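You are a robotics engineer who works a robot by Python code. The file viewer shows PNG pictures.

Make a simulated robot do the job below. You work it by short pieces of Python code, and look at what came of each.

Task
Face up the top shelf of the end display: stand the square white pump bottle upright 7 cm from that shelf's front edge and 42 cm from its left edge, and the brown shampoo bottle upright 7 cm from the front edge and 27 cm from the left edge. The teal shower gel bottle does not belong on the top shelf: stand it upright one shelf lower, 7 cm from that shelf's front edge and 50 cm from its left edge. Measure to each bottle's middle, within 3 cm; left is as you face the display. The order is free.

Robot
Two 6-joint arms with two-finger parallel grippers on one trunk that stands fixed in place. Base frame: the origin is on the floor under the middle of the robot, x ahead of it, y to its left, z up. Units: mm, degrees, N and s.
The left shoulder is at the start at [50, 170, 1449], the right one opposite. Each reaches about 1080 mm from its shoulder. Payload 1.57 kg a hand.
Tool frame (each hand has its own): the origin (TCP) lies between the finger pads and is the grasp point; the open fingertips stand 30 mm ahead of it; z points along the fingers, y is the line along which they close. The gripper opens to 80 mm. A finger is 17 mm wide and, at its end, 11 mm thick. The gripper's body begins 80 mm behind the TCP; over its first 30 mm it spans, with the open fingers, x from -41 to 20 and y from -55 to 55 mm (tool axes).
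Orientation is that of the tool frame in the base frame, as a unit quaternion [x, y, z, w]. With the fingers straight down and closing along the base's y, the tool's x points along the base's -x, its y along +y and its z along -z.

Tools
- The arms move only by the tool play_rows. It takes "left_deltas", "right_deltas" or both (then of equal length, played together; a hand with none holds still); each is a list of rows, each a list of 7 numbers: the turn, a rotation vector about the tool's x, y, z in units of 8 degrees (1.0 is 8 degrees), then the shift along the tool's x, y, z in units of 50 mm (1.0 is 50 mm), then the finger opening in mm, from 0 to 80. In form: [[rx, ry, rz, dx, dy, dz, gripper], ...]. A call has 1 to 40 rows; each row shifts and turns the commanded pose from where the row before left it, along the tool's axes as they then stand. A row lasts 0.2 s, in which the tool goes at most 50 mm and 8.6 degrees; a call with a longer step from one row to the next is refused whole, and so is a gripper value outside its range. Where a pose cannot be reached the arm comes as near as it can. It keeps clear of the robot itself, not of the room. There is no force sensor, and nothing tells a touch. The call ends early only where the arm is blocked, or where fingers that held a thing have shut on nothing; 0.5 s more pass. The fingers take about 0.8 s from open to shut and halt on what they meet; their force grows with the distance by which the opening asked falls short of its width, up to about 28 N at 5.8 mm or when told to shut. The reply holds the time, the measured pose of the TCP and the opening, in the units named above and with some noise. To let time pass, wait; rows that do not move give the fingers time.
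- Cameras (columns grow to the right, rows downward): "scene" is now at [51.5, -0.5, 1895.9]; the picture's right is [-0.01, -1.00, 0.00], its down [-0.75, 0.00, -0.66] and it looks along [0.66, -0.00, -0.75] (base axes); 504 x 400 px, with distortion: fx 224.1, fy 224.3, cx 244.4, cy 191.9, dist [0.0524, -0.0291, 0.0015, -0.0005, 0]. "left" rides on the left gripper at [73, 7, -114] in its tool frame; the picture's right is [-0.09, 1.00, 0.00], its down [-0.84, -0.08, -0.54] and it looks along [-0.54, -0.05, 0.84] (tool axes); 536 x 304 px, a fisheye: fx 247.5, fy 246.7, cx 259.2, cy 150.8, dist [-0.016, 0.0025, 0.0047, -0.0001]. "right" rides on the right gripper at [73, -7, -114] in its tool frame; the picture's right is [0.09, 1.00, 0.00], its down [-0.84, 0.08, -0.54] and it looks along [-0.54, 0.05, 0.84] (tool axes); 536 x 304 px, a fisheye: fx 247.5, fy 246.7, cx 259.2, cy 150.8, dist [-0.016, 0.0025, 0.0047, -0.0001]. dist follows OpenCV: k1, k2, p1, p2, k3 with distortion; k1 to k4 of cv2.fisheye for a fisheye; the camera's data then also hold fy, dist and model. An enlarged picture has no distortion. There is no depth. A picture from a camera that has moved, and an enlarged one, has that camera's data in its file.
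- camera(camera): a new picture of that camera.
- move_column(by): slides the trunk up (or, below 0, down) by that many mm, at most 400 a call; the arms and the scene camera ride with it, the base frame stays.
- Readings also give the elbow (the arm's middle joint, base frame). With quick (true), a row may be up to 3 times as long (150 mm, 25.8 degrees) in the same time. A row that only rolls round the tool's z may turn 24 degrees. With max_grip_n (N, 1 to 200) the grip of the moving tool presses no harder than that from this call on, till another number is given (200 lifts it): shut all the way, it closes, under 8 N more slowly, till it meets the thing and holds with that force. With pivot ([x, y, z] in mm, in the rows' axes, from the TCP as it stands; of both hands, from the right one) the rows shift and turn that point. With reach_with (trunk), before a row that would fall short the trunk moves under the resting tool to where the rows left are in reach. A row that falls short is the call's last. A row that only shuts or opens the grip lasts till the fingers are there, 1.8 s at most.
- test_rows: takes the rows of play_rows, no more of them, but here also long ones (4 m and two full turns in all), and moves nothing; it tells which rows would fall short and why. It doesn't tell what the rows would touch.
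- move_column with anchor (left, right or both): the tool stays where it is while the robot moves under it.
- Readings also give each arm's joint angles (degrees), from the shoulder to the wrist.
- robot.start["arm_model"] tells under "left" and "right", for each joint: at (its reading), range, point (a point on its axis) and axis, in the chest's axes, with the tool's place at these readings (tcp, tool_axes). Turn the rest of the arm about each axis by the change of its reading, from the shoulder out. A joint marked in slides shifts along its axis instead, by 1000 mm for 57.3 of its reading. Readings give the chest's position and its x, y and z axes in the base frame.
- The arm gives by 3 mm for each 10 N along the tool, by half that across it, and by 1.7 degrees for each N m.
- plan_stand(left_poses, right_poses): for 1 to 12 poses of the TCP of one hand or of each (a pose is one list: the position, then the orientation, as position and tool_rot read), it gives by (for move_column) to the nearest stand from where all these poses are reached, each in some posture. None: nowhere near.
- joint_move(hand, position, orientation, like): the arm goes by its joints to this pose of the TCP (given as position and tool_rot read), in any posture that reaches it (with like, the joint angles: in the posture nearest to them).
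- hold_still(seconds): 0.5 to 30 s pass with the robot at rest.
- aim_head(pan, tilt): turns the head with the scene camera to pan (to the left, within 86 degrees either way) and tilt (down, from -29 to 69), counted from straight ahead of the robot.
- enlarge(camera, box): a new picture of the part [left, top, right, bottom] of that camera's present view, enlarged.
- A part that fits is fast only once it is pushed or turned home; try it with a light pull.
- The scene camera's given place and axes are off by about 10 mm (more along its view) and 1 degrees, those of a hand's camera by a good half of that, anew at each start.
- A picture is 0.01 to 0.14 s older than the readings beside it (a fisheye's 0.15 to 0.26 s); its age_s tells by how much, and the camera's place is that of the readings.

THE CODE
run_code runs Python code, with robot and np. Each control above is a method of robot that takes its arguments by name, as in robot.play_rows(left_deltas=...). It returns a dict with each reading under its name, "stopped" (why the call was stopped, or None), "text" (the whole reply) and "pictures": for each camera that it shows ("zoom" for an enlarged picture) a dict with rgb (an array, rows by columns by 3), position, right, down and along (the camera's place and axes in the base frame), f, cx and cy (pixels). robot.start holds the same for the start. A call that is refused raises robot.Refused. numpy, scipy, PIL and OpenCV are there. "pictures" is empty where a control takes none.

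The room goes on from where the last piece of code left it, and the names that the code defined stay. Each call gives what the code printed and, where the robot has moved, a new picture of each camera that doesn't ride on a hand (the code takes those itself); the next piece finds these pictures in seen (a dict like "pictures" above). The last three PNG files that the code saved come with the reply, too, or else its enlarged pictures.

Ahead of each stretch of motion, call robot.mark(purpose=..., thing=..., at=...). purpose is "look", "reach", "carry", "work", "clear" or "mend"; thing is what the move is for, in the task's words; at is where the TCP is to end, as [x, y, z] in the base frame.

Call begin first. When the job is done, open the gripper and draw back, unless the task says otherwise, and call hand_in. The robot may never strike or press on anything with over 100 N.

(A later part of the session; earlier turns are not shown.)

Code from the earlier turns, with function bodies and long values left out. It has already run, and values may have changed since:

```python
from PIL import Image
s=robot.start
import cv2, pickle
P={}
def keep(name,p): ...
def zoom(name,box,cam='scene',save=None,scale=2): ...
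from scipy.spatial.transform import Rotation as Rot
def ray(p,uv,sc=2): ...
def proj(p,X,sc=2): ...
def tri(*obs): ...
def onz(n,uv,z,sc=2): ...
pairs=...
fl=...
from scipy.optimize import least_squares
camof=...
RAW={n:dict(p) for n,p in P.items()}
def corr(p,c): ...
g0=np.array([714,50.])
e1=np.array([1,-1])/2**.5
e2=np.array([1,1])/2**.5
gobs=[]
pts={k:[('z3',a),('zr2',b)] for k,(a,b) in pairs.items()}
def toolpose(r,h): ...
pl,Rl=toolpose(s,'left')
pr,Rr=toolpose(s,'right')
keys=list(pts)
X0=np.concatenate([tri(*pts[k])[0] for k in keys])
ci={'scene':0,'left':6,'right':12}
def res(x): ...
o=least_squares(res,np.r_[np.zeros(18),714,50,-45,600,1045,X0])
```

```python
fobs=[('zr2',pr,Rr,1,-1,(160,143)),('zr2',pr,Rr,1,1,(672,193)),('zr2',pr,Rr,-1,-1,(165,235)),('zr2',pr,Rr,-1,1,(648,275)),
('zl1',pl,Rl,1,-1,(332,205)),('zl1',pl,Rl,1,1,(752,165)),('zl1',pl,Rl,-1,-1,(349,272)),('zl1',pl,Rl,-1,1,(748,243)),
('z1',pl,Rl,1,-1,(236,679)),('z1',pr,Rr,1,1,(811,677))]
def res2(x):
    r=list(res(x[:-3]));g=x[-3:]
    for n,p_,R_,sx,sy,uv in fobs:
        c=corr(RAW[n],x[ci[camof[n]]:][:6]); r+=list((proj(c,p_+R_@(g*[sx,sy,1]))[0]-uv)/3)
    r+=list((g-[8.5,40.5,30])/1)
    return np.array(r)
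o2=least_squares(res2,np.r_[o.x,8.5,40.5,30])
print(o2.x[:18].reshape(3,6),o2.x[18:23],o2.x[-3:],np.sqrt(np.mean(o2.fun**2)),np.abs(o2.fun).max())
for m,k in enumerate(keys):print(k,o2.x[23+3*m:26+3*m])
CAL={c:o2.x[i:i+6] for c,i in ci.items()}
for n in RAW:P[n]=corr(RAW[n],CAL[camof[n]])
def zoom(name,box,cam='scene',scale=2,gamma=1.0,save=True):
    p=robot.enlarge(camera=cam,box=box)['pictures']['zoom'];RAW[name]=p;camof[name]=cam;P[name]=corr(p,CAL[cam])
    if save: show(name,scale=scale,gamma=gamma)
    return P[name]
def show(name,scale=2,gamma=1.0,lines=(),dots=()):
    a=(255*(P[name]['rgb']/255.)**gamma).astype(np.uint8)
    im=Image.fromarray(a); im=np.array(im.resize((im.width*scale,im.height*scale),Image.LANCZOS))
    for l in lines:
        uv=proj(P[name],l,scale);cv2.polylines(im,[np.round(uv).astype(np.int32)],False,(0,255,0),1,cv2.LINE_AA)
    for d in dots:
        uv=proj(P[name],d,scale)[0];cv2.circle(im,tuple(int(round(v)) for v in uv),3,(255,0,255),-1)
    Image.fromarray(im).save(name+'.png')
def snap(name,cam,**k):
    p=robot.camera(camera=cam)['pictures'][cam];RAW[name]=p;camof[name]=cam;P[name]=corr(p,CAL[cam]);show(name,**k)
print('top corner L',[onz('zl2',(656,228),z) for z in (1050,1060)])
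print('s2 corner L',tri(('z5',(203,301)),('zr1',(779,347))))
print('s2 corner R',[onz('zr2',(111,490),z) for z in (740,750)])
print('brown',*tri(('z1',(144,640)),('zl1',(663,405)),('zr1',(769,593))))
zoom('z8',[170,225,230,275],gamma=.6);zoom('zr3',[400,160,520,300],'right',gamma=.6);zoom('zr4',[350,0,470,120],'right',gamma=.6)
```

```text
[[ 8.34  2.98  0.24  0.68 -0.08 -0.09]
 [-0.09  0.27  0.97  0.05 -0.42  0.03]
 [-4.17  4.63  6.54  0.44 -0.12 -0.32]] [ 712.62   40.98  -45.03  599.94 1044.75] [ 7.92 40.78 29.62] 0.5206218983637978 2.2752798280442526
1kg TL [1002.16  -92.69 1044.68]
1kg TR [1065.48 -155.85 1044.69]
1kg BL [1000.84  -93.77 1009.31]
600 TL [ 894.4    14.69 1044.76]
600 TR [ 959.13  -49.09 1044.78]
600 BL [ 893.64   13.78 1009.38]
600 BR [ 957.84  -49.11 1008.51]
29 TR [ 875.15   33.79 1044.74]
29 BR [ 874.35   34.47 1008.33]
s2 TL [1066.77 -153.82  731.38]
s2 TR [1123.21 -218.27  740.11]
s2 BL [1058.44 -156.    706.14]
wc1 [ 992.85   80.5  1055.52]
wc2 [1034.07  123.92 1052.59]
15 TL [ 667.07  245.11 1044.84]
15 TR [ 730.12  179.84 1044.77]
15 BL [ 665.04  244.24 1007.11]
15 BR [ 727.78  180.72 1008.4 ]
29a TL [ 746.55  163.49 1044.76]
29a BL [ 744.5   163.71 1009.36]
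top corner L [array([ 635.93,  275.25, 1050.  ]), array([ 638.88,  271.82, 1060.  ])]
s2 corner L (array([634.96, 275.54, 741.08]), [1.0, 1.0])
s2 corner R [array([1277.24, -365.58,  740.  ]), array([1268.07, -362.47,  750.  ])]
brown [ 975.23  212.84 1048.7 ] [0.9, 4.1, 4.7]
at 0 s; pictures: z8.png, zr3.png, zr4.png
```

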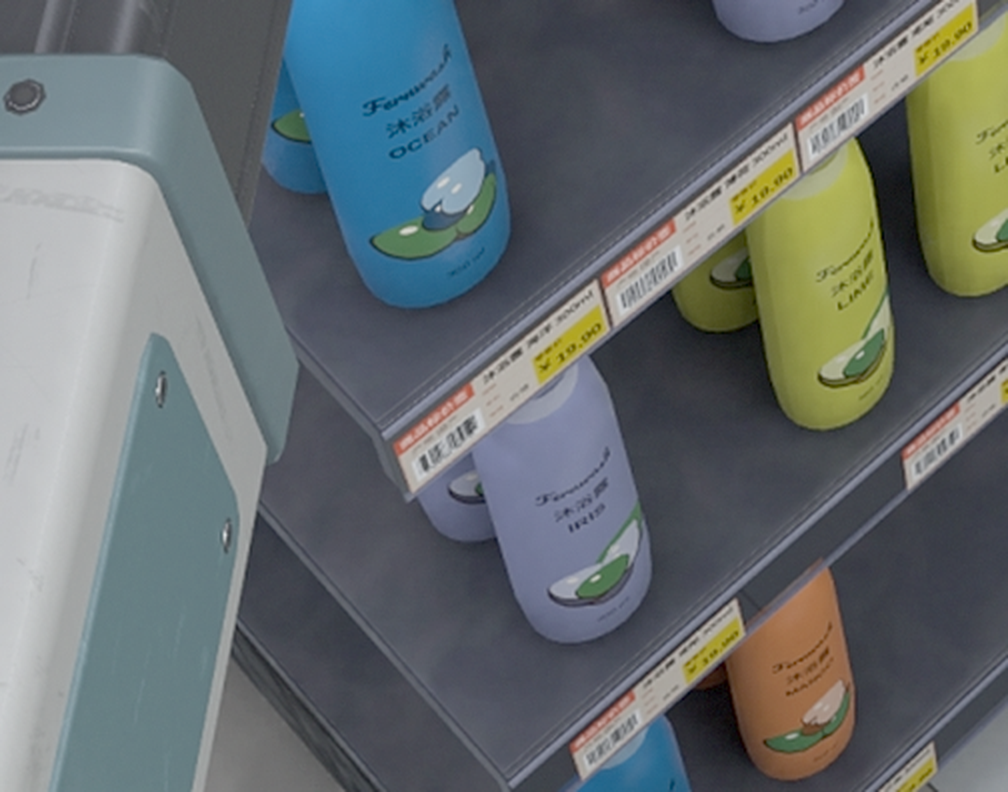

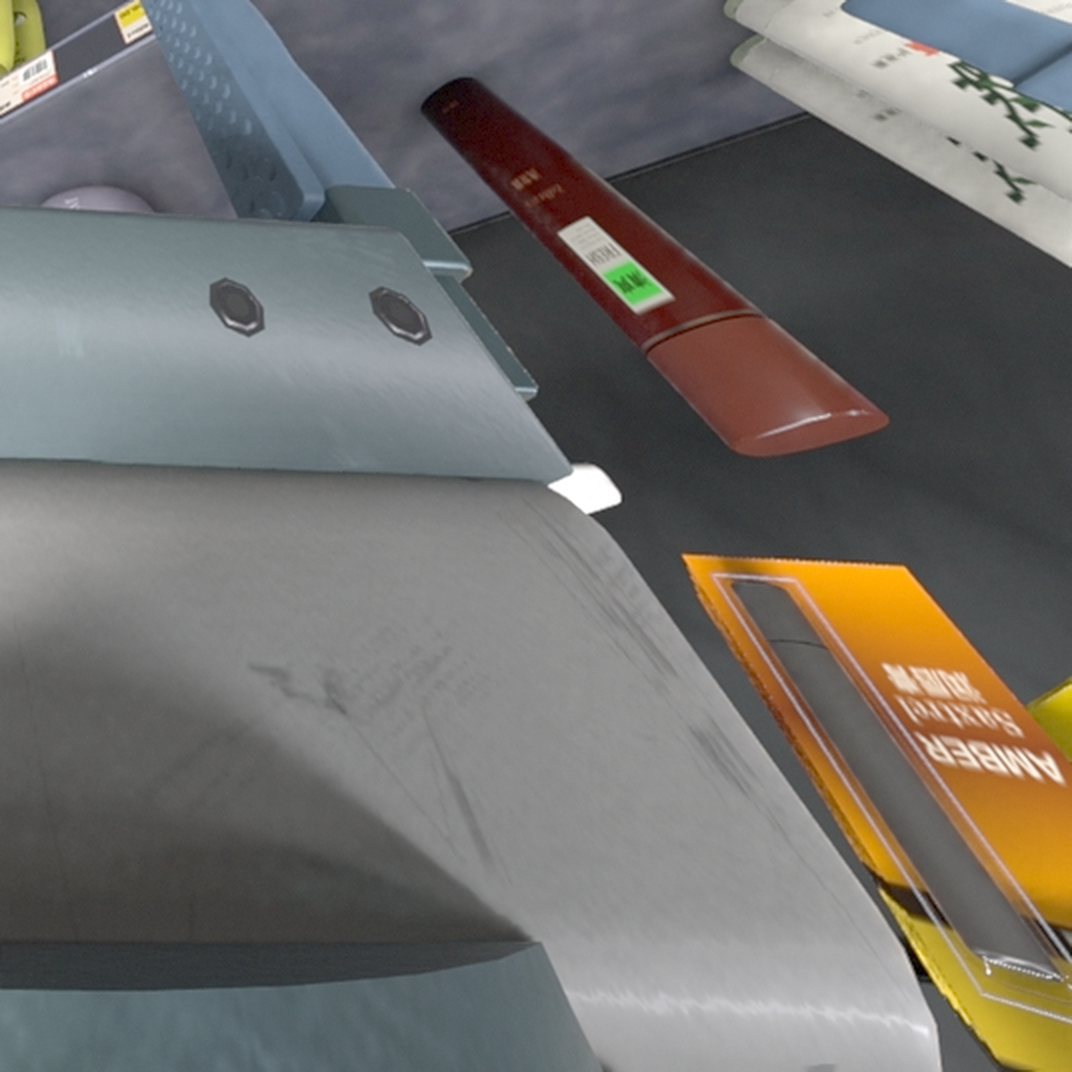

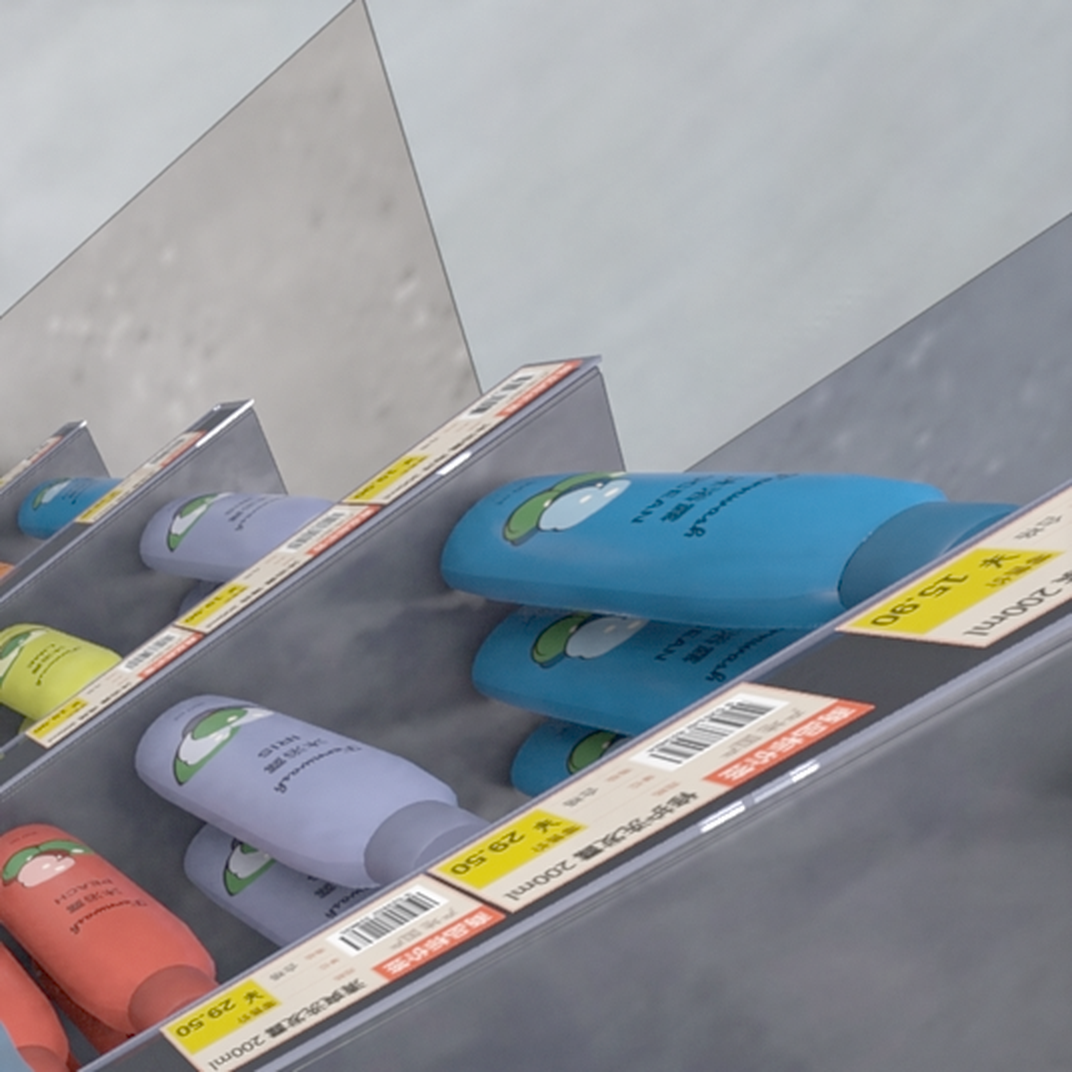

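```python
np.set_printoptions(precision=1)
O=np.array([637.,277,0]);U=np.array([1,-1,0])/2**.5;V=np.array([1,1,0])/2**.5;Z=np.array([0,0,1.])
def S(u,v,z):return O+u*U+v*V+z*Z
def toS(X):X=np.array(X)-O;return np.array([X@U,X@V,X[2]])
def onv(n,uv,v,sc=2):
    c,d=ray(P[n],uv,sc);return toS(c+d*(v-(c-O)@V)/(d@V))
def onzS(n,uv,z,sc=2):return toS(onz(n,uv,z,sc))
def triS(*o):
    X,e=tri(*o);return toS(X),e
print('s2 corner',triS(('z8',(384,436)),('zr4',(599,356))))
print('s2 tags',triS(('z8',(393,443)),('zr4',(584,360))),triS(('z8',(598,281)),('zr4',(386,504))),triS(('z8',(794,122)),('zr4',(203,629))))
print('teal front bottom',onzS('z1',(480,663),1050))
print('white',onzS('z1',(383,607),1050),onzS('z1',(311,563),1050))
print('teal top',[onv('z1',(472,311),v) for v in(60,70,80)])
print('white top corners',onv('z1',(366,320),112),onv('z1',(453,268),112),onv('z1',(280,300),172),'pump',onv('z1',(380,207),143),onv('z1',(290,268),143))
print('jar front bottom',onzS('z1',(585,472),1050))
print('card',triS(('z1',(158,257)),('zr3',(904,567))))
print('brown top',[onv('zr3',uv,194) for uv in((730,446),(888,421),(421,108),(478,82),(645,352),(765,314))])
print('tube',onzS('z2',(335,325),1050),onzS('zl2',(600,395),1050), triS(('z4',(146,594)),('zl2',(1085,560))),triS(('z4',(210,567)),('zl2',(944,617))))
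print('back',onzS('zr3',(608,180),1050),onzS('z1',(200,332),1050))
for k,uv in dict(red2=(285,757),red1=(200,810),lime1=(522,565),lime2=(595,515),limeb=(445,514)).items():print(k,onzS('z3',uv,742))
print('hook tags',[onv('z4',(240,494),v) for v in (80,120,160)],[onv('z4',(932,166),v) for v in (80,120,160)])
print(robot.test_rows(right_deltas=[[0,0,0,0,0,.4,80]]*16)['text'])
```

```text
s2 corner (array([ -1. ,  -3.4, 742.8]), [0.9, 0.9])
s2 tags (array([  0.8,  -4. , 736.4]), [0.5, 0.5]) (array([ 91.3,  -4. , 735.8]), [0.2, 0.2]) (array([184.5,  -6.1, 736.7]), [1.3, 1.3])
teal front bottom [ 401.7   45.7 1050. ]
white [ 395.2  118.  1050. ] [ 391.6  175.6 1050. ]
teal top [array([ 416.8,   60. , 1264.2]), array([ 426.1,   70. , 1254.9]), array([ 435.4,   80. , 1245.6])]
white top corners [ 392.8  112.  1245.5] [ 452.8  112.  1247.6] [ 386.3  172.  1231.8] pump [ 432.9  143.  1278. ] [ 372.5  143.  1270.7]
jar front bottom [ 563.   121.6 1050. ]
card (array([ 308.5,  161.3, 1296.9]), [1.0, 1.0])
brown top [array([ 316.9,  194. , 1254.8]), array([ 265.6,  194. , 1255.5]), array([ 310.9,  194. , 1052.7]), array([ 269.3,  194. , 1051.2]), array([ 315.5,  194. , 1218. ]), array([ 264.4,  194. , 1214.6])]
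tube [  99.6   42.2 1050. ] [ 104.2   47.6 1050. ] (array([   8. ,  272.1, 1231.6]), [1.0, 1.0]) (array([  68.2,  263.4, 1234.7]), [0.3, 0.3])
back [ 207.6  398.2 1050. ] [ 491.3  398.3 1050. ]
red2 [371.3  22.  742. ]
red1 [304.3  30.2 742. ]
lime1 [603.2  24.6 742. ]
lime2 [675.3  19.6 742. ]
limeb [601.   95.8 742. ]
hook tags [array([  48.5,   80. , 1415.8]), array([  63.5,  120. , 1388.4]), array([  78.5,  160. , 1361. ])] [array([ 883.5,   80. , 1416.3]), array([ 946.4,  120. , 1388.9]), array([1009.3,  160. , 1361.5])]
right hand would fall short: row 1, 2, 3, 4, 5, 6, 7, 8, 9, 10, 11, 12, 13, 14, 15, 16 (row 1: the arm can't take that pose from this posture; short by 20.0 mm and 0.0 degrees; no clear posture reaches the last pose from here; with reach_with the robot looks for a place from which the rows are in reach)
at 0 s; pictures: scene
```

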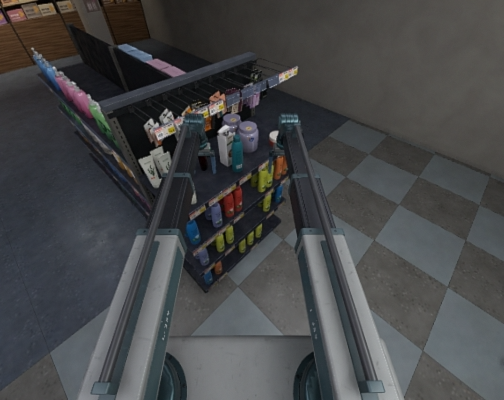

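```python
for z in(1225,1232,1240):print('tube top corners',onz('zl1',(906,177),z),onz('zl2',(778,337),z),onz('zl2',(1058,156),z))
from scipy.spatial.transform import Slerp
def mkrows(ps,Rs,gs):
    rows=[]
    for i in range(1,len(ps)):
        rv=np.degrees(Rot.from_matrix(Rs[i-1].T@Rs[i]).as_rotvec())/8
        d=Rs[i-1].T@(ps[i]-ps[i-1])/50
        rows.append([*map(float,rv),*map(float,d),float(gs[i] if np.ndim(gs) else gs)])
    return rows
def Rh(yaw=45,pitch=0):
    a=np.radians(yaw);b=np.radians(pitch)
    z=np.array([np.cos(a)*np.cos(b),np.sin(a)*np.cos(b),-np.sin(b)]);y=np.array([np.sin(a),-np.cos(a),0]);return np.stack([np.cross(y,z),y,z],1)
def ease(n,a=.2):
    t=(np.arange(n)+.5)/n;w=np.minimum(1,np.minimum(t,1-t)/a);return np.r_[0,np.cumsum(w)/w.sum()]
N=22;T=ease(N,.15)
sl=Slerp([0,1],Rot.from_matrix([Rr,Rh()]))
w0=pr-220*Rr[:,2];w1=S(425,-60,w0[2])-220*V
RsR=list(sl(np.clip(T,0,1)).as_matrix());psR=[w0+(w1-w0)*t+220*R[:,2] for t,R in zip(T,RsR)]
def bez(c,t):
    c=[np.array(x,float) for x in c]
    while len(c)>1:c=[a*(1-t)+b*t for a,b in zip(c,c[1:])]
    return c[0]
TL=np.r_[ease(14,.25),np.ones(N-14)]
psL=[bez([pl,pl+[-55,-65,0],[600,160,pl[2]],[470,170,pl[2]]],t) for t in TL];RsL=[Rl]*(N+1)
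for a,b,R in zip(psL,psR,RsR):print(a,b,toS(b+30*R[:,2]),round(np.linalg.norm(a-b)))
rowsL=mkrows(psL,RsL,80);rowsR=mkrows(psR,RsR,80)
print(robot.test_rows(left_deltas=rowsL,right_deltas=rowsR)['text'])
```

```text
tube top corners [ 776.9  227.7 1225. ] [ 718.3  262.7 1225. ] [ 685.1  322.2 1225. ]
tube top corners [ 773.5  224.6 1232. ] [ 718.4  257.4 1232. ] [ 687.3  313.2 1232. ]
tube top corners [ 769.6  220.9 1240. ] [ 718.6  251.4 1240. ] [ 689.8  303.  1240. ]
[ 793.7  170.1 1226.1] [ 793.3 -170.6 1226.6] [ 427.  -206.  1196.6] 341
[ 791.4  167.5 1226.1] [ 791.6 -167.9 1226.6] [ 423.5 -205.1 1196.6] 335
[ 784.1  160.6 1226.1] [ 786.7 -159.6 1227. ] [ 412.9 -202.1 1197.1] 320
[ 770.1  151.4 1226.1] [ 779.6 -145.5 1228.7] [ 395.9 -196.1 1199. ] 297
[ 747.2  143.1 1226.1] [ 772.  -126.8 1232.9] [ 374.8 -186.6 1203.8] 271
[ 720.9  139.3 1226.1] [ 766.7 -108.2 1239.2] [ 355.5 -175.4 1211. ] 252
[ 691.7  139.2 1226.1] [ 763.6  -90.2 1247.6] [ 338.6 -162.9 1220.5] 241
[ 660.   141.9 1226.1] [ 762.8  -73.2 1257.9] [ 324.3 -149.3 1232.1] 240
[ 626.2  146.7 1226.1] [ 764.2  -57.4 1269.8] [ 312.8 -135.  1245.7] 250
[ 591.   152.6 1226.1] [ 767.7  -43.4 1283.2] [ 304.4 -120.4 1260.9] 270
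[ 554.6  158.9 1226.1] [ 773.3  -31.4 1297.7] [ 299.3 -105.7 1277.4] 299
[ 517.7  164.7 1226.1] [ 780.8  -21.7 1313.2] [ 297.5  -91.4 1295. ] 334
[ 491.1  168.  1226.1] [ 789.9  -14.6 1329.3] [ 299.1  -77.7 1313.3] 365
[ 475.3  169.6 1226.1] [ 800.4  -10.1 1345.6] [ 304.   -65.2 1331.9] 390
[ 470.   170.  1226.1] [ 812.2   -8.5 1362. ] [ 312.1  -53.9 1350.5] 409
[ 470.   170.  1226.1] [ 824.8   -9.9 1378.1] [ 323.4  -44.3 1368.7] 426
[ 470.   170.  1226.1] [ 838.   -14.2 1393.5] [ 337.5  -36.6 1386.3] 444
[ 470.   170.  1226.1] [ 851.6  -21.5 1408. ] [ 354.2  -31.1 1402.8] 464
[ 470.   170.  1226.1] [ 865.1  -31.6 1421.3] [ 373.2  -27.8 1417.9] 485
[ 470.   170.  1226.1] [ 878.2  -44.4 1433.2] [ 394.1  -27.  1431.4] 505
[ 470.   170.  1226.1] [ 887.8  -55.8 1441.1] [ 411.   -28.1 1440.3] 521
[ 470.   170.  1226.1] [ 893.3  -63.3 1445.3] [ 421.5  -29.4 1445.1] 531
[ 470.   170.  1226.1] [ 895.1  -65.9 1446.6] [ 425.   -30.  1446.6] 534
every row is in reach
at 0 s; pictures: scene
```

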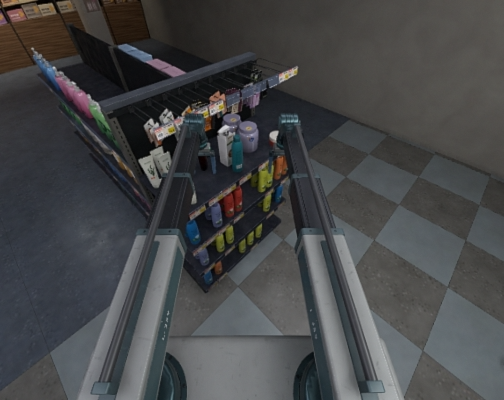

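```python
TL=np.r_[ease(16,.25),np.ones(N-16)]
psL=[bez([pl,pl+[-10,-85,0],[620,150,pl[2]],[470,170,pl[2]]],t) for t in TL]
print(np.array(psL[:8]))
rowsL=mkrows(psL,RsL,80)
t_=robot.test_rows(left_deltas=rowsL,right_deltas=rowsR)['text'];print(t_)
assert 'every row' in t_
robot.mark(purpose='reach',thing='teal shower gel bottle',at=[float(v) for v in S(425,72,1160)])
r=robot.play_rows(left_deltas=rowsL,right_deltas=rowsR);print(r['text'])
if not r['stopped']:
    zoom('z9',[150,85,330,225])
    snap('R1','right')
```

```text
[[ 793.7  170.1 1226.1]
 [ 793.3  167.5 1226.1]
 [ 791.7  160.2 1226.1]
 [ 787.   150.  1226.1]
 [ 776.7  139.2 1226.1]
 [ 760.   131.4 1226.1]
 [ 738.7  127.9 1226.1]
 [ 713.3  127.8 1226.1]]
every row is in reach
t: 2.5
left_position: [662.6, 134.5, 1227.2]
left_tool_rot: [0.0, 1.0, 0.001, 0.0]
left_opening: 80.1
left_joint angles: [-3.4, 0.0, 5.3, 6.8, -0.1, -89.9, 3.4]
left_elbow: [559.8, 141.9, 1449.7]
left hand out of reach, approached as far as the arm can: row 9 (row 9: the arm can't take that pose from this posture; short by 11.0 mm and 0.0 degrees)
right_position: [768.9, -41.7, 1282.9]
right_tool_rot: [0.333, 0.873, 0.329, -0.137]
right_opening: 80.0
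right_joint angles: [1.4, 0.0, 8.2, 10.2, 41.7, -92.2, 41.0]
right_elbow: [671.8, -189.1, 1451.7]
left joints allow a turn about the tool's z of: [170.0, -160.0]
right joints allow a turn about the tool's z of: [130.0, -210.0]
trunk travel left (down, up): [-954.0, 16.0]
chest position: [2.0, -0.0, 1449.1]
chest axes: [[1.0, 0.0, -0.0017], [0.0, 1.0, 0.0001], [0.0017, -0.0001, 1.0]]
head pan, tilt: [-0.3, 48.7]
at 2 s; pictures: scene, z9.png, R1.png
```

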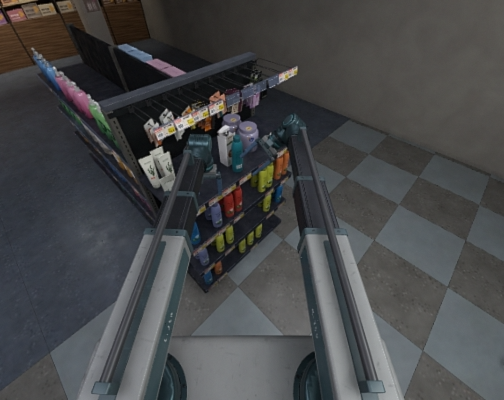

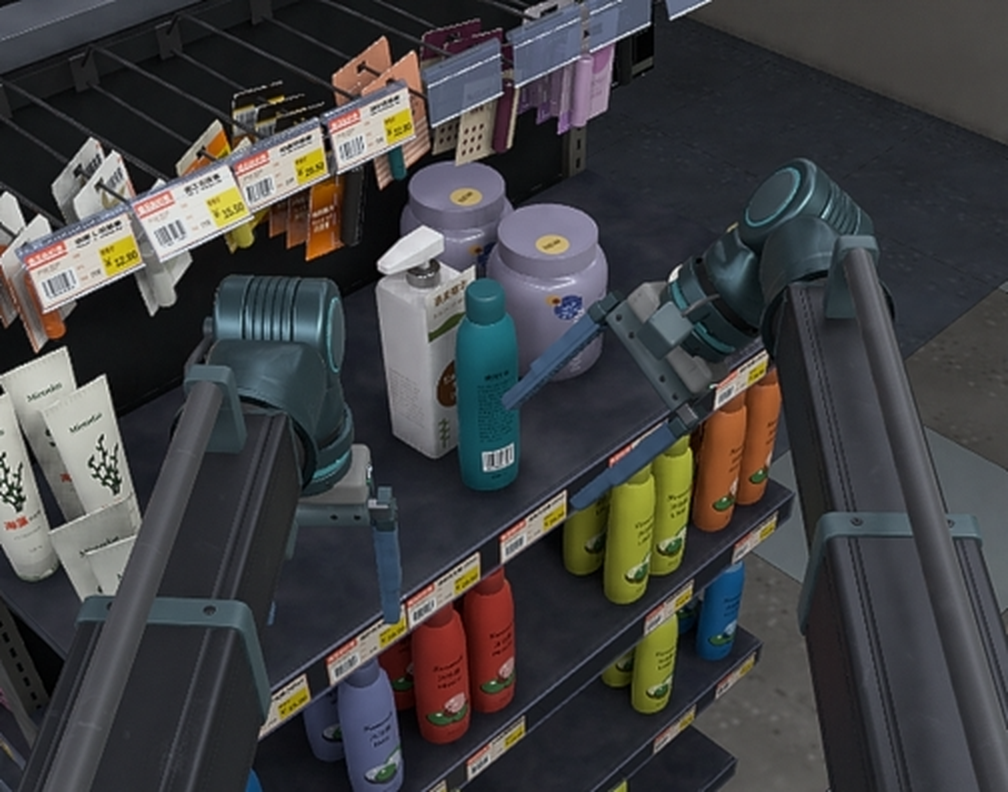

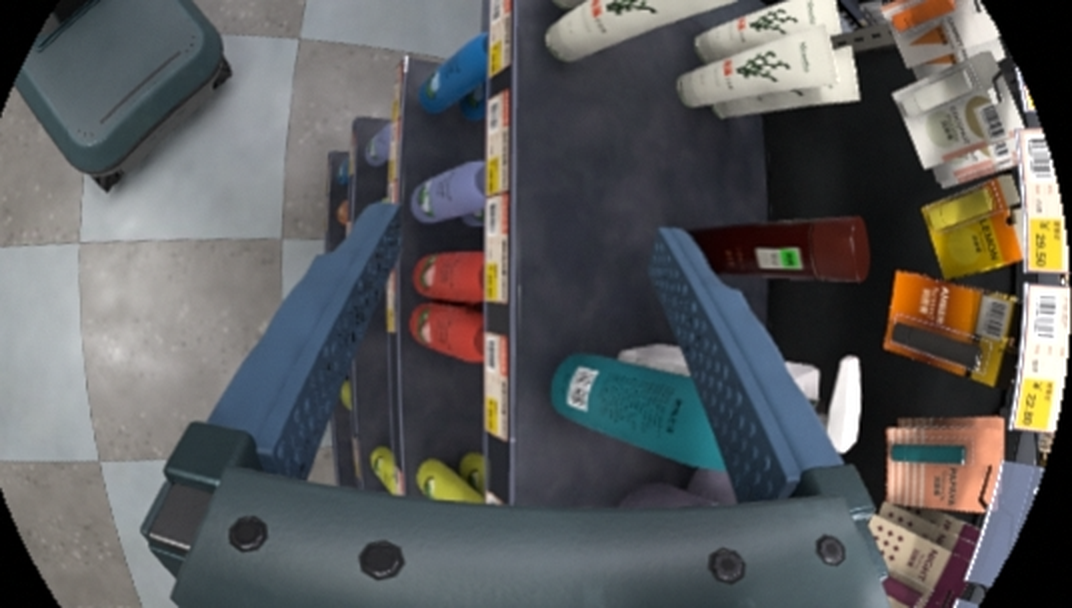

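```python
zoom('zr5',[260,90,450,250],'right',gamma=.7)
zoom('zl3',[150,60,400,270],'left',gamma=.7)
pl1,Rl1=toolpose(r,'left');pr1,Rr1=toolpose(r,'right')
print(psL[9],psR[9])
N2=14;T2=ease(N2,.15)
sl=Slerp([0,1],Rot.from_matrix([Rr1,Rh()]))
w0=pr1-220*Rr1[:,2];w1=S(425,-60,w0[2])-220*V
RsR=list(sl(np.clip(T2,0,1)).as_matrix());psR=[w0+(w1-w0)*t+220*R[:,2] for t,R in zip(T2,RsR)]
psL=[pl1+(np.array([480,170,pl1[2]])-pl1)*t for t in T2]
rowsL=mkrows(psL,[Rl1]*(N2+1),80);rowsR=mkrows(psR,RsR,80)
print(w0,np.abs(np.array(rowsR)).max(0))
print(robot.test_rows(left_deltas=rowsL,right_deltas=rowsR)['text'])
```

```text
[ 652.5  135.7 1226.1] [ 767.7  -43.4 1283.2]
[ 773.3 -188.1 1447. ] [ 0.6  0.3  0.6  0.2  0.4  0.1 80. ]
left hand would fall short: row 5 (row 5: the arm can't take that pose from this posture; short by 17.0 mm and 0.0 degrees; no clear posture reaches the last pose from here; with reach_with the robot looks for a place from which the rows are in reach)
at 2 s; pictures: scene, zr5.png, zl3.png
```

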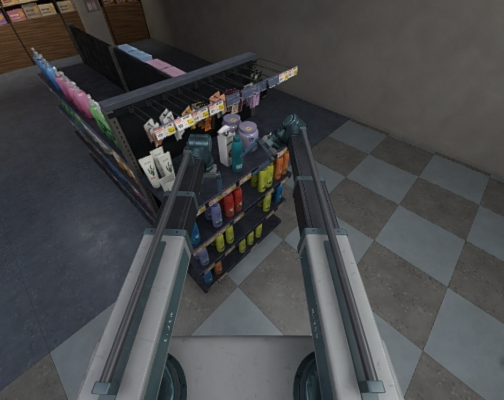

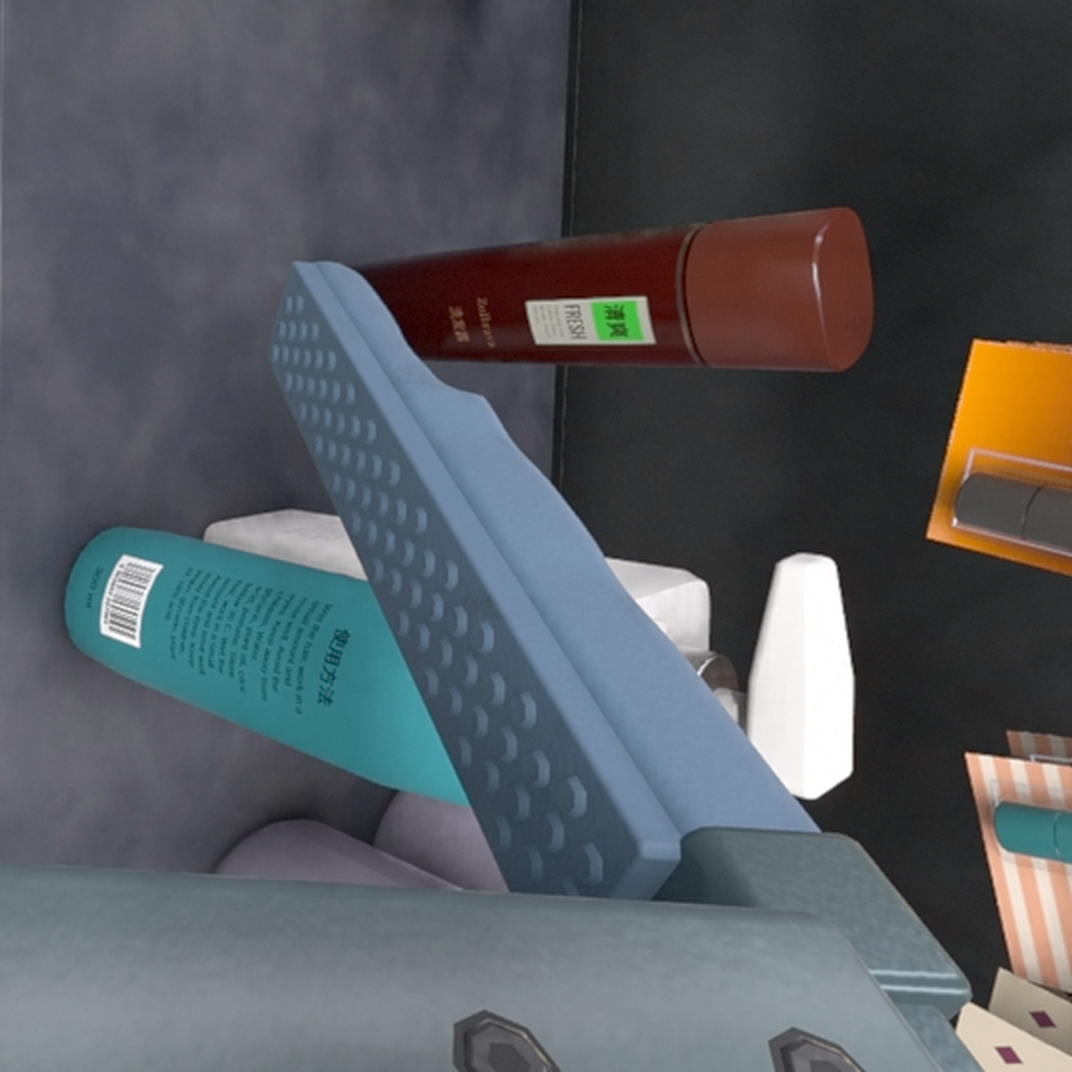

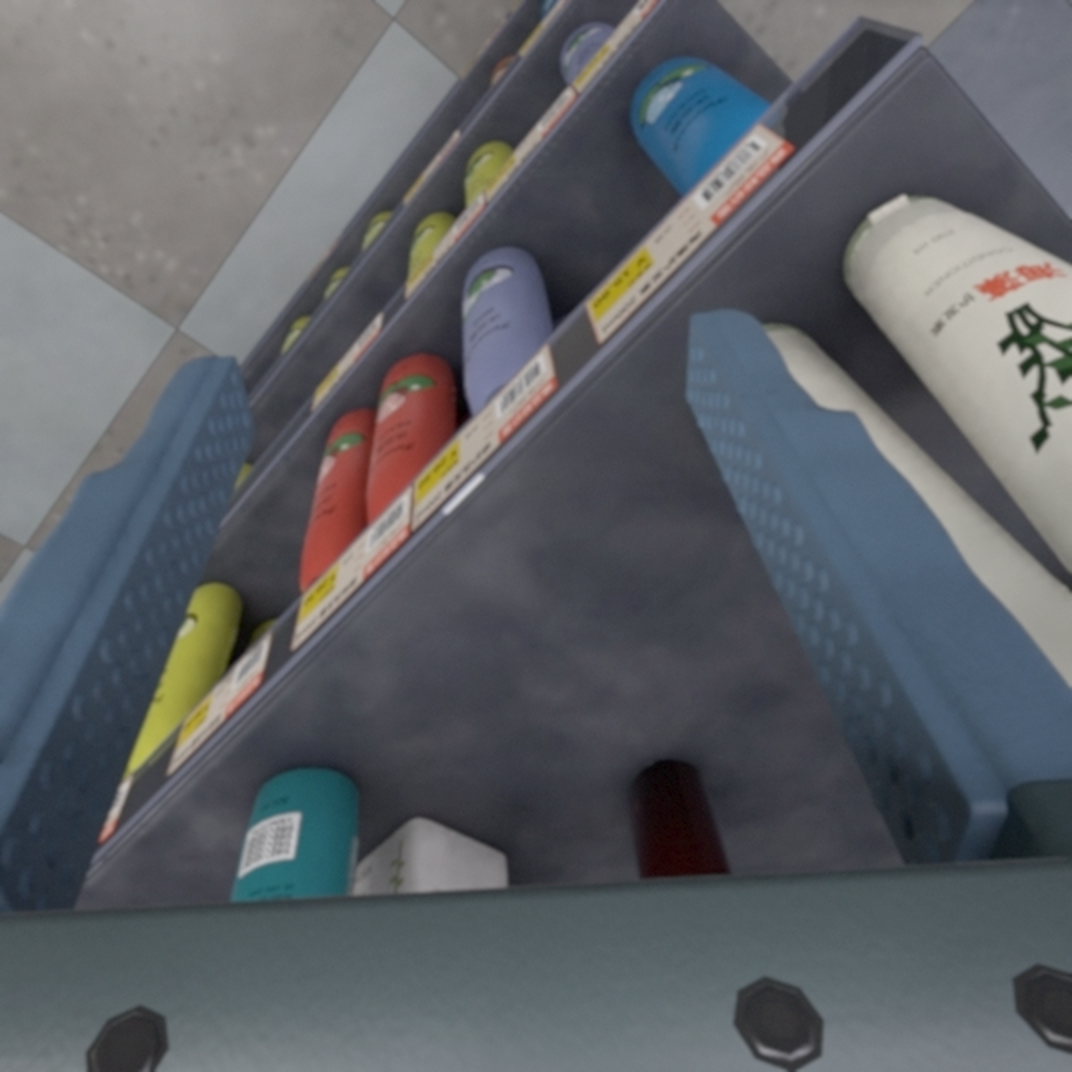

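```python
def tst(**k): return robot.test_rows(**k)['text'][:170]
print('L only',tst(left_deltas=rowsL))
print('R only',tst(right_deltas=rowsR))
for dz in(-6,-3,-2,-1,-.5,.5,1,2,3,6):
    ps=[pl1+(np.array([480,170,pl1[2]+dz])-pl1)*t for t in T2]
    print(dz,tst(left_deltas=mkrows(ps,[Rl1]*(N2+1),80)))
for dz in(-10,-5,-2,-1,-.5,.5,1,2,5,10):
    print('pure',dz,tst(left_deltas=[[0,0,0,0,0,-dz/50,80]]))
```

```text
L only left hand would fall short: row 5 (row 5: the arm can't take that pose from this posture; short by 17.0 mm and 0.0 degrees; no clear posture reaches the last pose from he
R only every row is in reach
-6 left hand would fall short: row 3, 6, 11 (row 3: the arm can't take that pose from this posture; short by 8.0 mm and 0.0 degrees; no clear posture reaches the last pose f
-3 left hand would fall short: row 3, 8 (row 3: the arm can't take that pose from this posture; short by 8.0 mm and 0.0 degrees; no clear posture reaches the last pose from 
-2 left hand would fall short: row 4 (row 4: the arm can't take that pose from this posture; short by 17.0 mm and 0.0 degrees; no clear posture reaches the last pose from he
-1 left hand would fall short: row 4 (row 4: the arm can't take that pose from this posture; short by 17.0 mm and 0.0 degrees; no clear posture reaches the last pose from he
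-0.5 left hand would fall short: row 5 (row 5: the arm can't take that pose from this posture; short by 17.0 mm and 0.0 degrees; no clear posture reaches the last pose from he
0.5 left hand would fall short: row 5 (row 5: the arm can't take that pose from this posture; short by 17.0 mm and 0.0 degrees; no clear posture reaches the last pose from he
1 left hand would fall short: row 5 (row 5: the arm can't take that pose from this posture; short by 9.0 mm and 0.0 degrees; no clear posture reaches the last pose from her
2 every row is in reach
3 every row is in reach
6 left hand would fall short: row 13 (row 13: joint 2 at its end (1 is at the shoulder); short by 12.0 mm and 0.0 degrees; no clear posture reaches the last pose from here;
pure -10 left hand would fall short: row 1 (row 1: the arm can't take that pose from this posture; short by 11.0 mm and 0.0 degrees; no clear posture reaches the last pose from he
pure -5 left hand would fall short: row 1 (row 1: the arm can't take that pose from this posture; short by 6.0 mm and 0.0 degrees; no clear posture reaches the last pose from her
pure -2 every row is in reach
pure -1 every row is in reach
pure -0.5 every row is in reach
pure 0.5 every row is in reach
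pure 1 every row is in reach
pure 2 every row is in reach
pure 5 left hand would fall short: row 1 (row 1: the arm can't take that pose from this posture; short by 4.0 mm and 0.0 degrees; no clear posture reaches the last pose from her
pure 10 left hand would fall short: row 1 (row 1: the arm can't take that pose from this posture; short by 9.0 mm and 0.0 degrees; no clear posture reaches the last pose from her
at 2 s; pictures: scene
```

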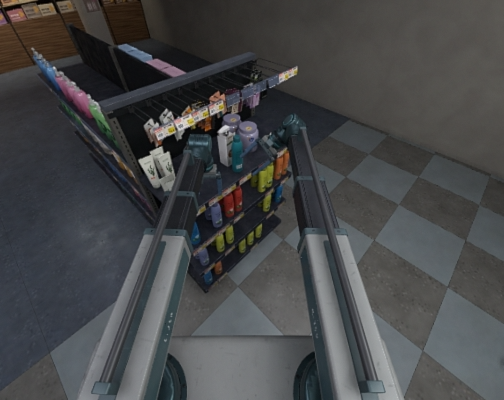

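```python
psL=[pl1+(np.array([480,170,pl1[2]+2.7])-pl1)*t for t in T2]
rowsL=mkrows(psL,[Rl1]*(N2+1),80)
ok=[dz for dz in np.arange(-6,6.1,1) if 'every row' in tst(right_deltas=mkrows([p+Z*dz*t for p,t in zip(psR,T2)],RsR,80))]
print(ok);dz=np.mean(ok)
rowsR=mkrows([p+Z*dz*t for p,t in zip(psR,T2)],RsR,80)
t_=tst(left_deltas=rowsL,right_deltas=rowsR);print(t_);assert 'every row' in t_
r=robot.play_rows(left_deltas=rowsL,right_deltas=rowsR);print(r['text'])
print(toS(r['left_position']),toS(r['right_position']))
zoom('z10',[170,100,280,190],gamma=.7)
snap('R2','right',gamma=.7)
zoom('zr6',[150,60,380,260],'right',gamma=.7)
```

```text
[np.float64(-3.0), np.float64(-2.0), np.float64(-1.0), np.float64(0.0), np.float64(1.0), np.float64(2.0), np.float64(3.0)]
every row is in reach
t: 5.5
left_position: [533.2, 160.3, 1227.6]
left_tool_rot: [0.0, 1.0, 0.001, 0.0]
left_opening: 80.1
left_joint angles: [-1.2, 0.0, 1.6, 3.1, -0.1, -89.9, 1.2]
left_elbow: [430.8, 159.0, 1447.6]
left hand out of reach, approached as far as the arm can: row 10 (row 10: the arm can't take that pose from this posture; short by 8.0 mm and 0.0 degrees)
right_position: [855.8, -26.4, 1416.2]
right_tool_rot: [0.606, 0.451, 0.605, -0.252]
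right_opening: 80.0
right_joint angles: [3.6, 0.0, 7.5, 9.4, 80.9, -63.2, 79.9]
right_elbow: [643.5, -206.8, 1445.3]
left joints allow a turn about the tool's z of: [170.0, -170.0]
right joints allow a turn about the tool's z of: [90.0, -250.0]
trunk travel left (down, up): [-954.0, 16.0]
chest position: [2.4, 0.8, 1448.3]
chest axes: [[1.0, 0.0, -0.0013], [0.0, 1.0, 0.0], [0.0013, 0.0, 1.0]]
head pan, tilt: [-0.3, 48.7]
[   9.1 -155.9 1227.6] [ 369.3  -59.8 1416.2]
at 6 s; pictures: scene, z10.png, R2.png, zr6.png
```

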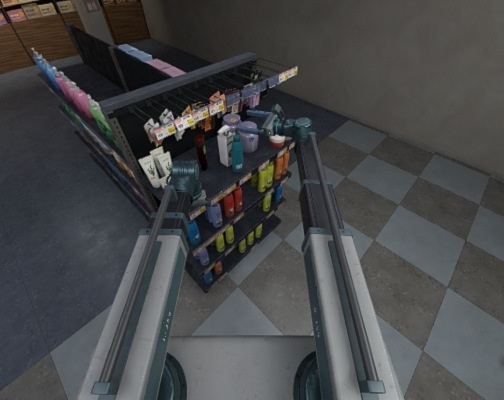

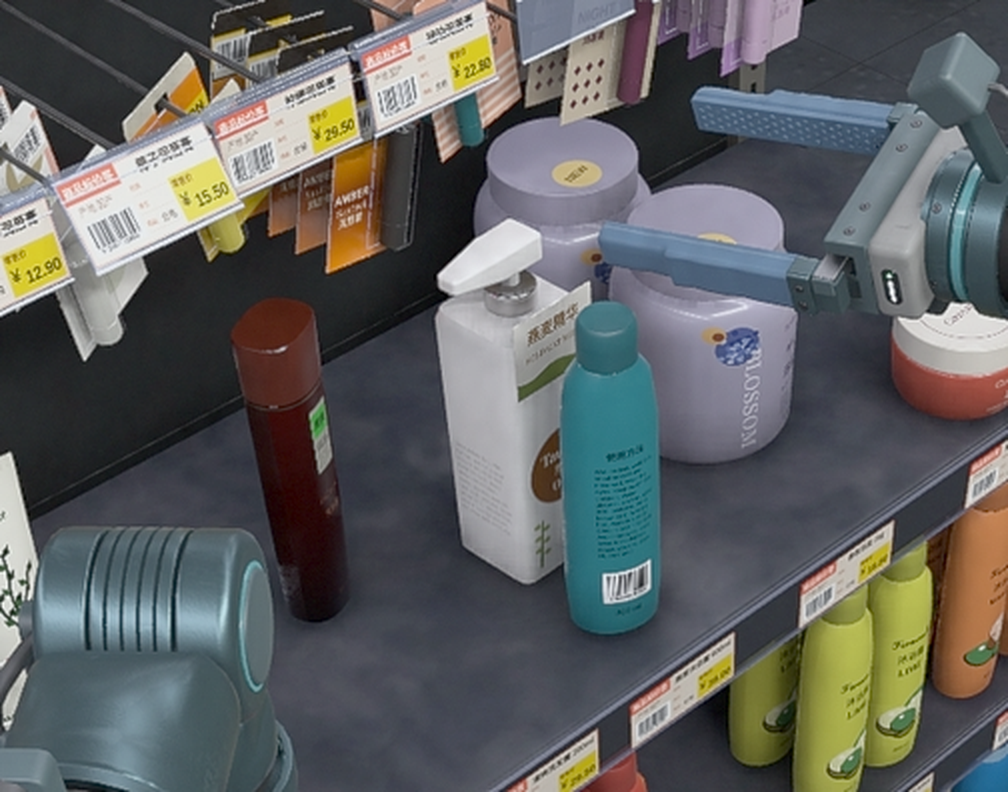

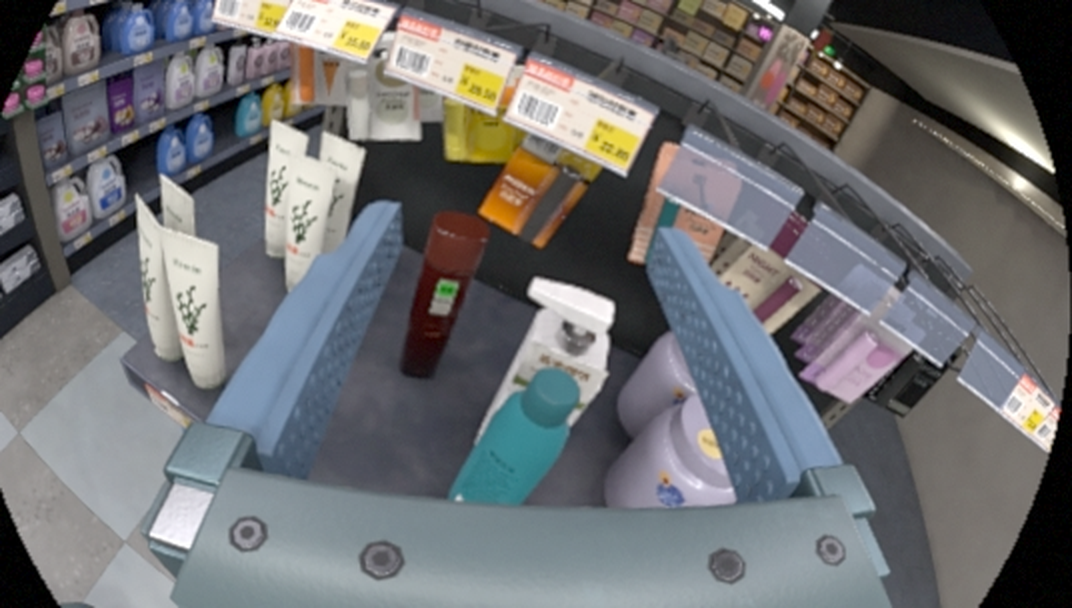

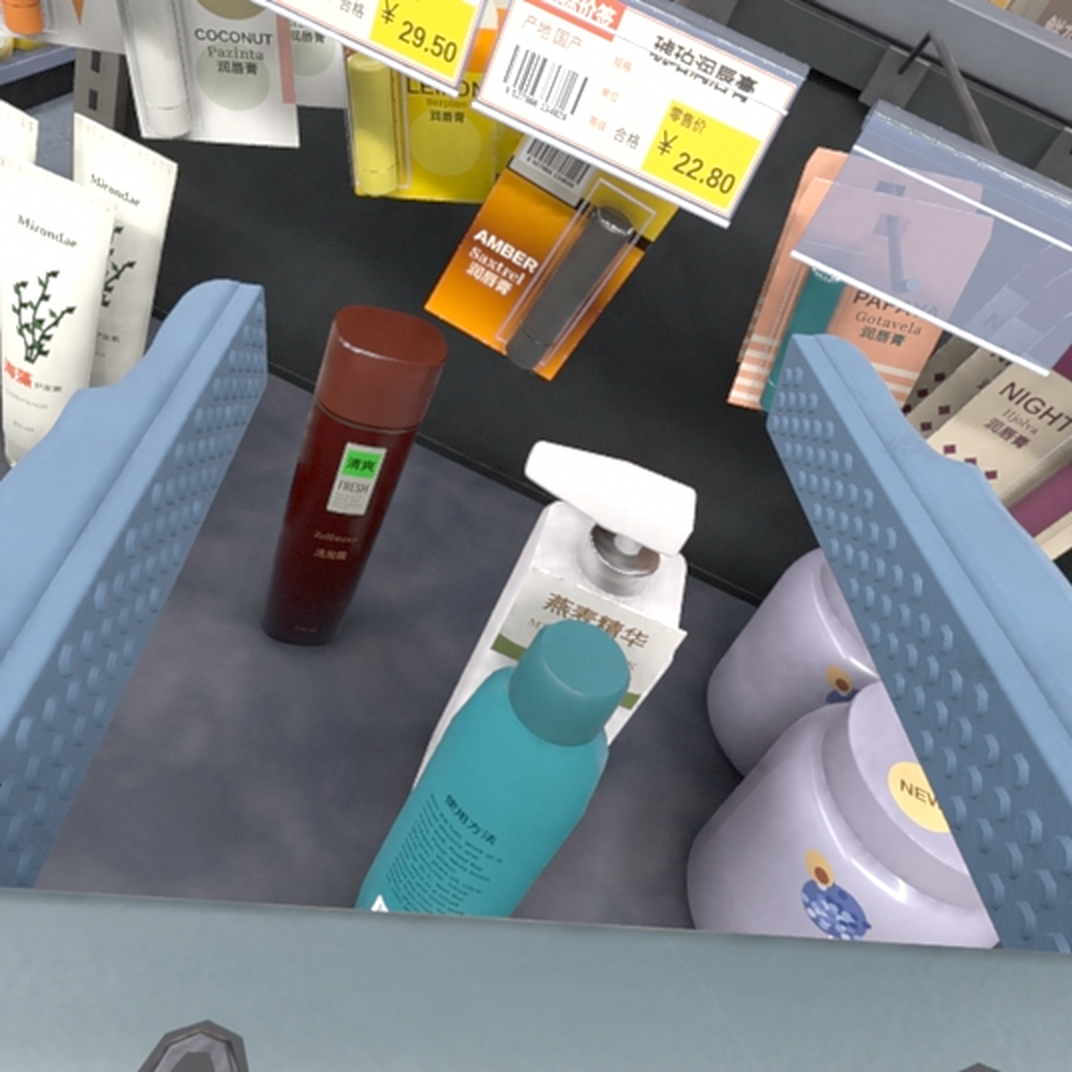

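```python
import matplotlib
```

```text
Traceback (most recent call last):
  File "code14", line 2, in <module>
    import matplotlib
ModuleNotFoundError: No module named 'matplotlib'
at 6 s; pictures: none, as the robot has not moved
```

```python
print('teal cap',triS(('z10',(606,319)),('zr6',(578,664))))
print('brown top',triS(('z10',(273,324)),('zr6',(391,335)),('zr5',(843,288))))
print('green label',triS(('z10',(318,421)),('zr6',(361,465)),('zr5',(617,320))))
print('white card TL',triS(('z10',(514,326)),('zr6',(532,567))),'TR',triS(('z10',(590,281)),('zr6',(686,633))))
print('white corner',triS(('z10',(528,585)),('zl3',(418,817)),('zr5',(205,528))),triS(('z10',(464,545)),('zl3',(505,854)),('zr5',(292,510))))
print('neck',triS(('z10',(511,283)),('zr6',(625,549))))
print('barcode',triS(('z10',(602,574)),('zr5',(163,564)),('zl3',(301,812))),triS(('z10',(651,559)),('zr5',(140,647)),('zl3',(246,828))))
for n,l in (('z10',[(231,338),(245,312),(275,297),(305,304),(315,320),(300,340),(270,351),(245,350)]),('zr6',[(334,322),(350,305),(390,310),(430,322),(447,345),(440,364),(400,364),(360,352),(340,338)])):
    print(n,[tuple(onzS(n,uv,1252)[:2].round().astype(int).tolist()) for uv in l])
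def edge(n,uv,c0):
    c,d=ray(P[n],uv);c=toS(c);d=np.array([d@U,d@V,d[2]]);h=d[:2]/np.linalg.norm(d[:2]);nn=np.array([h[1],-h[0]])
    t=(np.array(c0)-c[:2])@h/np.linalg.norm(d[:2])
    return dict(view=round(np.degrees(np.arctan2(h[0],h[1]))),off=round(float((c[:2]-c0)@nn),1),z=round(c[2]+t*d[2]))
for n,uv in [('z10',(561,430)),('z10',(659,430)),('z10',(563,520)),('z10',(661,520)),('zr6',(410,792)),('zr6',(560,850)),('zr5',(350,579)),('zr5',(330,757)),('zr5',(200,541)),('zr5',(180,697)),('zl3',(234,890)),('zl3',(356,880))]:print('teal',n,edge(n,uv,(425,70)))
for n,uv in [('z10',(251,440)),('z10',(333,430)),('zr6',(294,475)),('zr6',(394,505)),('zr5',(550,240)),('zr5',(550,366)),('zl3',(634,800)),('zl3',(707,800))]:print('brown',n,edge(n,uv,(288,194)))
```

```text
teal cap (array([ 409.4,   52.2, 1271.4]), [0.7, 0.7])
brown top (array([ 289.7,  193.9, 1257.7]), [0.9, 0.8, 1.1])
green label (array([ 298.4,  178. , 1196.7]), [0.2, 0.5, 0.6])
white card TL (array([ 385.4,  101.6, 1255. ]), [0.4, 0.4]) TR (array([ 446.6,  105.5, 1254.4]), [0.3, 0.3])
white corner (array([ 390.7,  113.6, 1053.7]), [0.7, 0.8, 0.8]) (array([ 387. ,  171.5, 1052.9]), [1.6, 1.1, 0.6])
neck (array([ 416.7,  139.4, 1250.9]), [0.1, 0.1])
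barcode (array([ 395.3,   51.1, 1089.7]), [7.3, 6.0, 11.7]) (array([ 427.1,   40.8, 1087.6]), [7.8, 6.9, 13.1])
z10 [(271, 208), (291, 223), (312, 223), (320, 205), (314, 189), (296, 180), (278, 183), (269, 194)]
zr6 [(263, 193), (263, 211), (279, 222), (297, 227), (310, 216), (313, 199), (299, 185), (281, 180), (270, 183)]
teal z10 {'view': 41, 'off': -27.9, 'z': 1182}
teal z10 {'view': 45, 'off': 29.2, 'z': 1180}
teal z10 {'view': 41, 'off': -29.6, 'z': 1114}
teal z10 {'view': 45, 'off': 30.0, 'z': 1112}
teal zr6 {'view': 3, 'off': -42.4, 'z': 1140}
teal zr6 {'view': 18, 'off': 20.5, 'z': 1162}
teal zr5 {'view': 15, 'off': -36.9, 'z': 1163}
teal zr5 {'view': 26, 'off': 21.9, 'z': 1172}
teal zr5 {'view': 14, 'off': -38.2, 'z': 1088}
teal zr5 {'view': 26, 'off': 23.1, 'z': 1100}
teal zl3 {'view': 65, 'off': 32.0, 'z': 1100}
teal zl3 {'view': 57, 'off': -26.0, 'z': 1087}
brown z10 {'view': 30, 'off': -22.2, 'z': 1185}
brown z10 {'view': 33, 'off': 25.0, 'z': 1184}
brown zr6 {'view': -16, 'off': -23.0, 'z': 1164}
brown zr6 {'view': -9, 'off': 28.1, 'z': 1165}
brown zr5 {'view': -7, 'off': -22.0, 'z': 1163}
brown zr5 {'view': 0, 'off': 27.7, 'z': 1163}
brown zl3 {'view': 37, 'off': 16.8, 'z': 1059}
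brown zl3 {'view': 32, 'off': -18.5, 'z': 1066}
at 6 s; pictures: none, as the robot has not moved
```

```python
def okrows(rows): return 'every row' in robot.test_rows(right_deltas=rows)['text']
def path(ctrl,R1,g,step=22,nmin=4,g0=None):
    """bezier in shelf (u,v) from the present TCP; height follows the arm's own"""
    p0,R0=toolpose(r,'right');c=[p0*[1,1,0]]+[S(u,v,0) for u,v in ctrl]
    tt=np.linspace(0,1,200);B=np.array([bez(c,t) for t in tt]);L=np.r_[0,np.cumsum(np.linalg.norm(np.diff(B,axis=0),axis=1))]
    ang=np.degrees(Rot.from_matrix(R0.T@R1).magnitude())
    n=max(nmin,int(np.ceil(L[-1]/step/.75)),int(np.ceil(ang/7.5/.75)));T=ease(n,.25)
    Rs=list(Slerp([0,1],Rot.from_matrix([R0,R1]))(np.clip(T,0,1)).as_matrix());wz=p0[2]-220*R0[2,2]
    ps=[bez(c,np.interp(t*L[-1],L,tt))+Z*(wz+220*R[2,2]) for t,R in zip(T,Rs)]
    gs=g if g0 is None else g0+(g-g0)*T
    mk=lambda dz:mkrows([p+Z*dz*t for p,t in zip(ps,T)],Rs,gs)
    ok=[float(dz) for dz in np.arange(-7,7.1,1) if okrows(mk(dz))]
    print('feasible dz',ok,'rows',n);assert ok
    return mk(float(np.median(ok)))
def rep():
    p,R=toolpose(r,'right');print('t',r['t'],'stopped',r['stopped'],'uvz',toS(p),'yaw %.1f pitch %.1f roll %.1f'%(np.degrees(np.arctan2(R[1,2],R[0,2])),np.degrees(np.arcsin(R[2,2])),np.degrees(np.arcsin(R[2,1]))),'open',r['right_opening'],r['right_joint angles'],'chest',r['chest position'][2],[l for l in r['text'].split('\n') if 'reach' in l or 'block' in l])
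def go(ctrl,R1,g,**k):
    global r
    r=robot.play_rows(right_deltas=path(ctrl,R1,g,**k));rep()
    assert not r['stopped'] and 'out of reach' not in r['text']
def col(by):
    global r
    r=robot.move_column(by=float(by));rep();assert not r['stopped']
def mark(p,t,u,v,z):robot.mark(purpose=p,thing=t,at=[round(float(x),1) for x in S(u,v,z)])
mark('reach','teal shower gel bottle',411,55,1165)
go([(411,-55)],Rh(),80)
col(1165-r['right_position'][2])
snap('R3','right',gamma=.7);zoom('zr7',[150,0,390,250],'right',gamma=.7);zoom('z11',[170,60,320,180],gamma=.7)
```

```text
feasible dz [-4.0, -3.0, -2.0, -1.0, 0.0, 1.0, 2.0, 3.0] rows 4
t 7.3 stopped None uvz [ 412.6  -55.2 1448.5] yaw 45.1 pitch 0.3 roll 0.1 open 80.0 [3.3, 0.0, 7.2, 9.1, 90.5, -48.4, 89.5] chest 1448.3 []
t 11.0 stopped None uvz [ 411.7  -55.2 1164.8] yaw 45.1 pitch 0.3 roll 0.1 open 80.0 [3.3, 0.0, 7.2, 9.1, 90.6, -48.4, 89.4] chest 1164.1 []
at 11 s; pictures: scene, R3.png, zr7.png, z11.png
```

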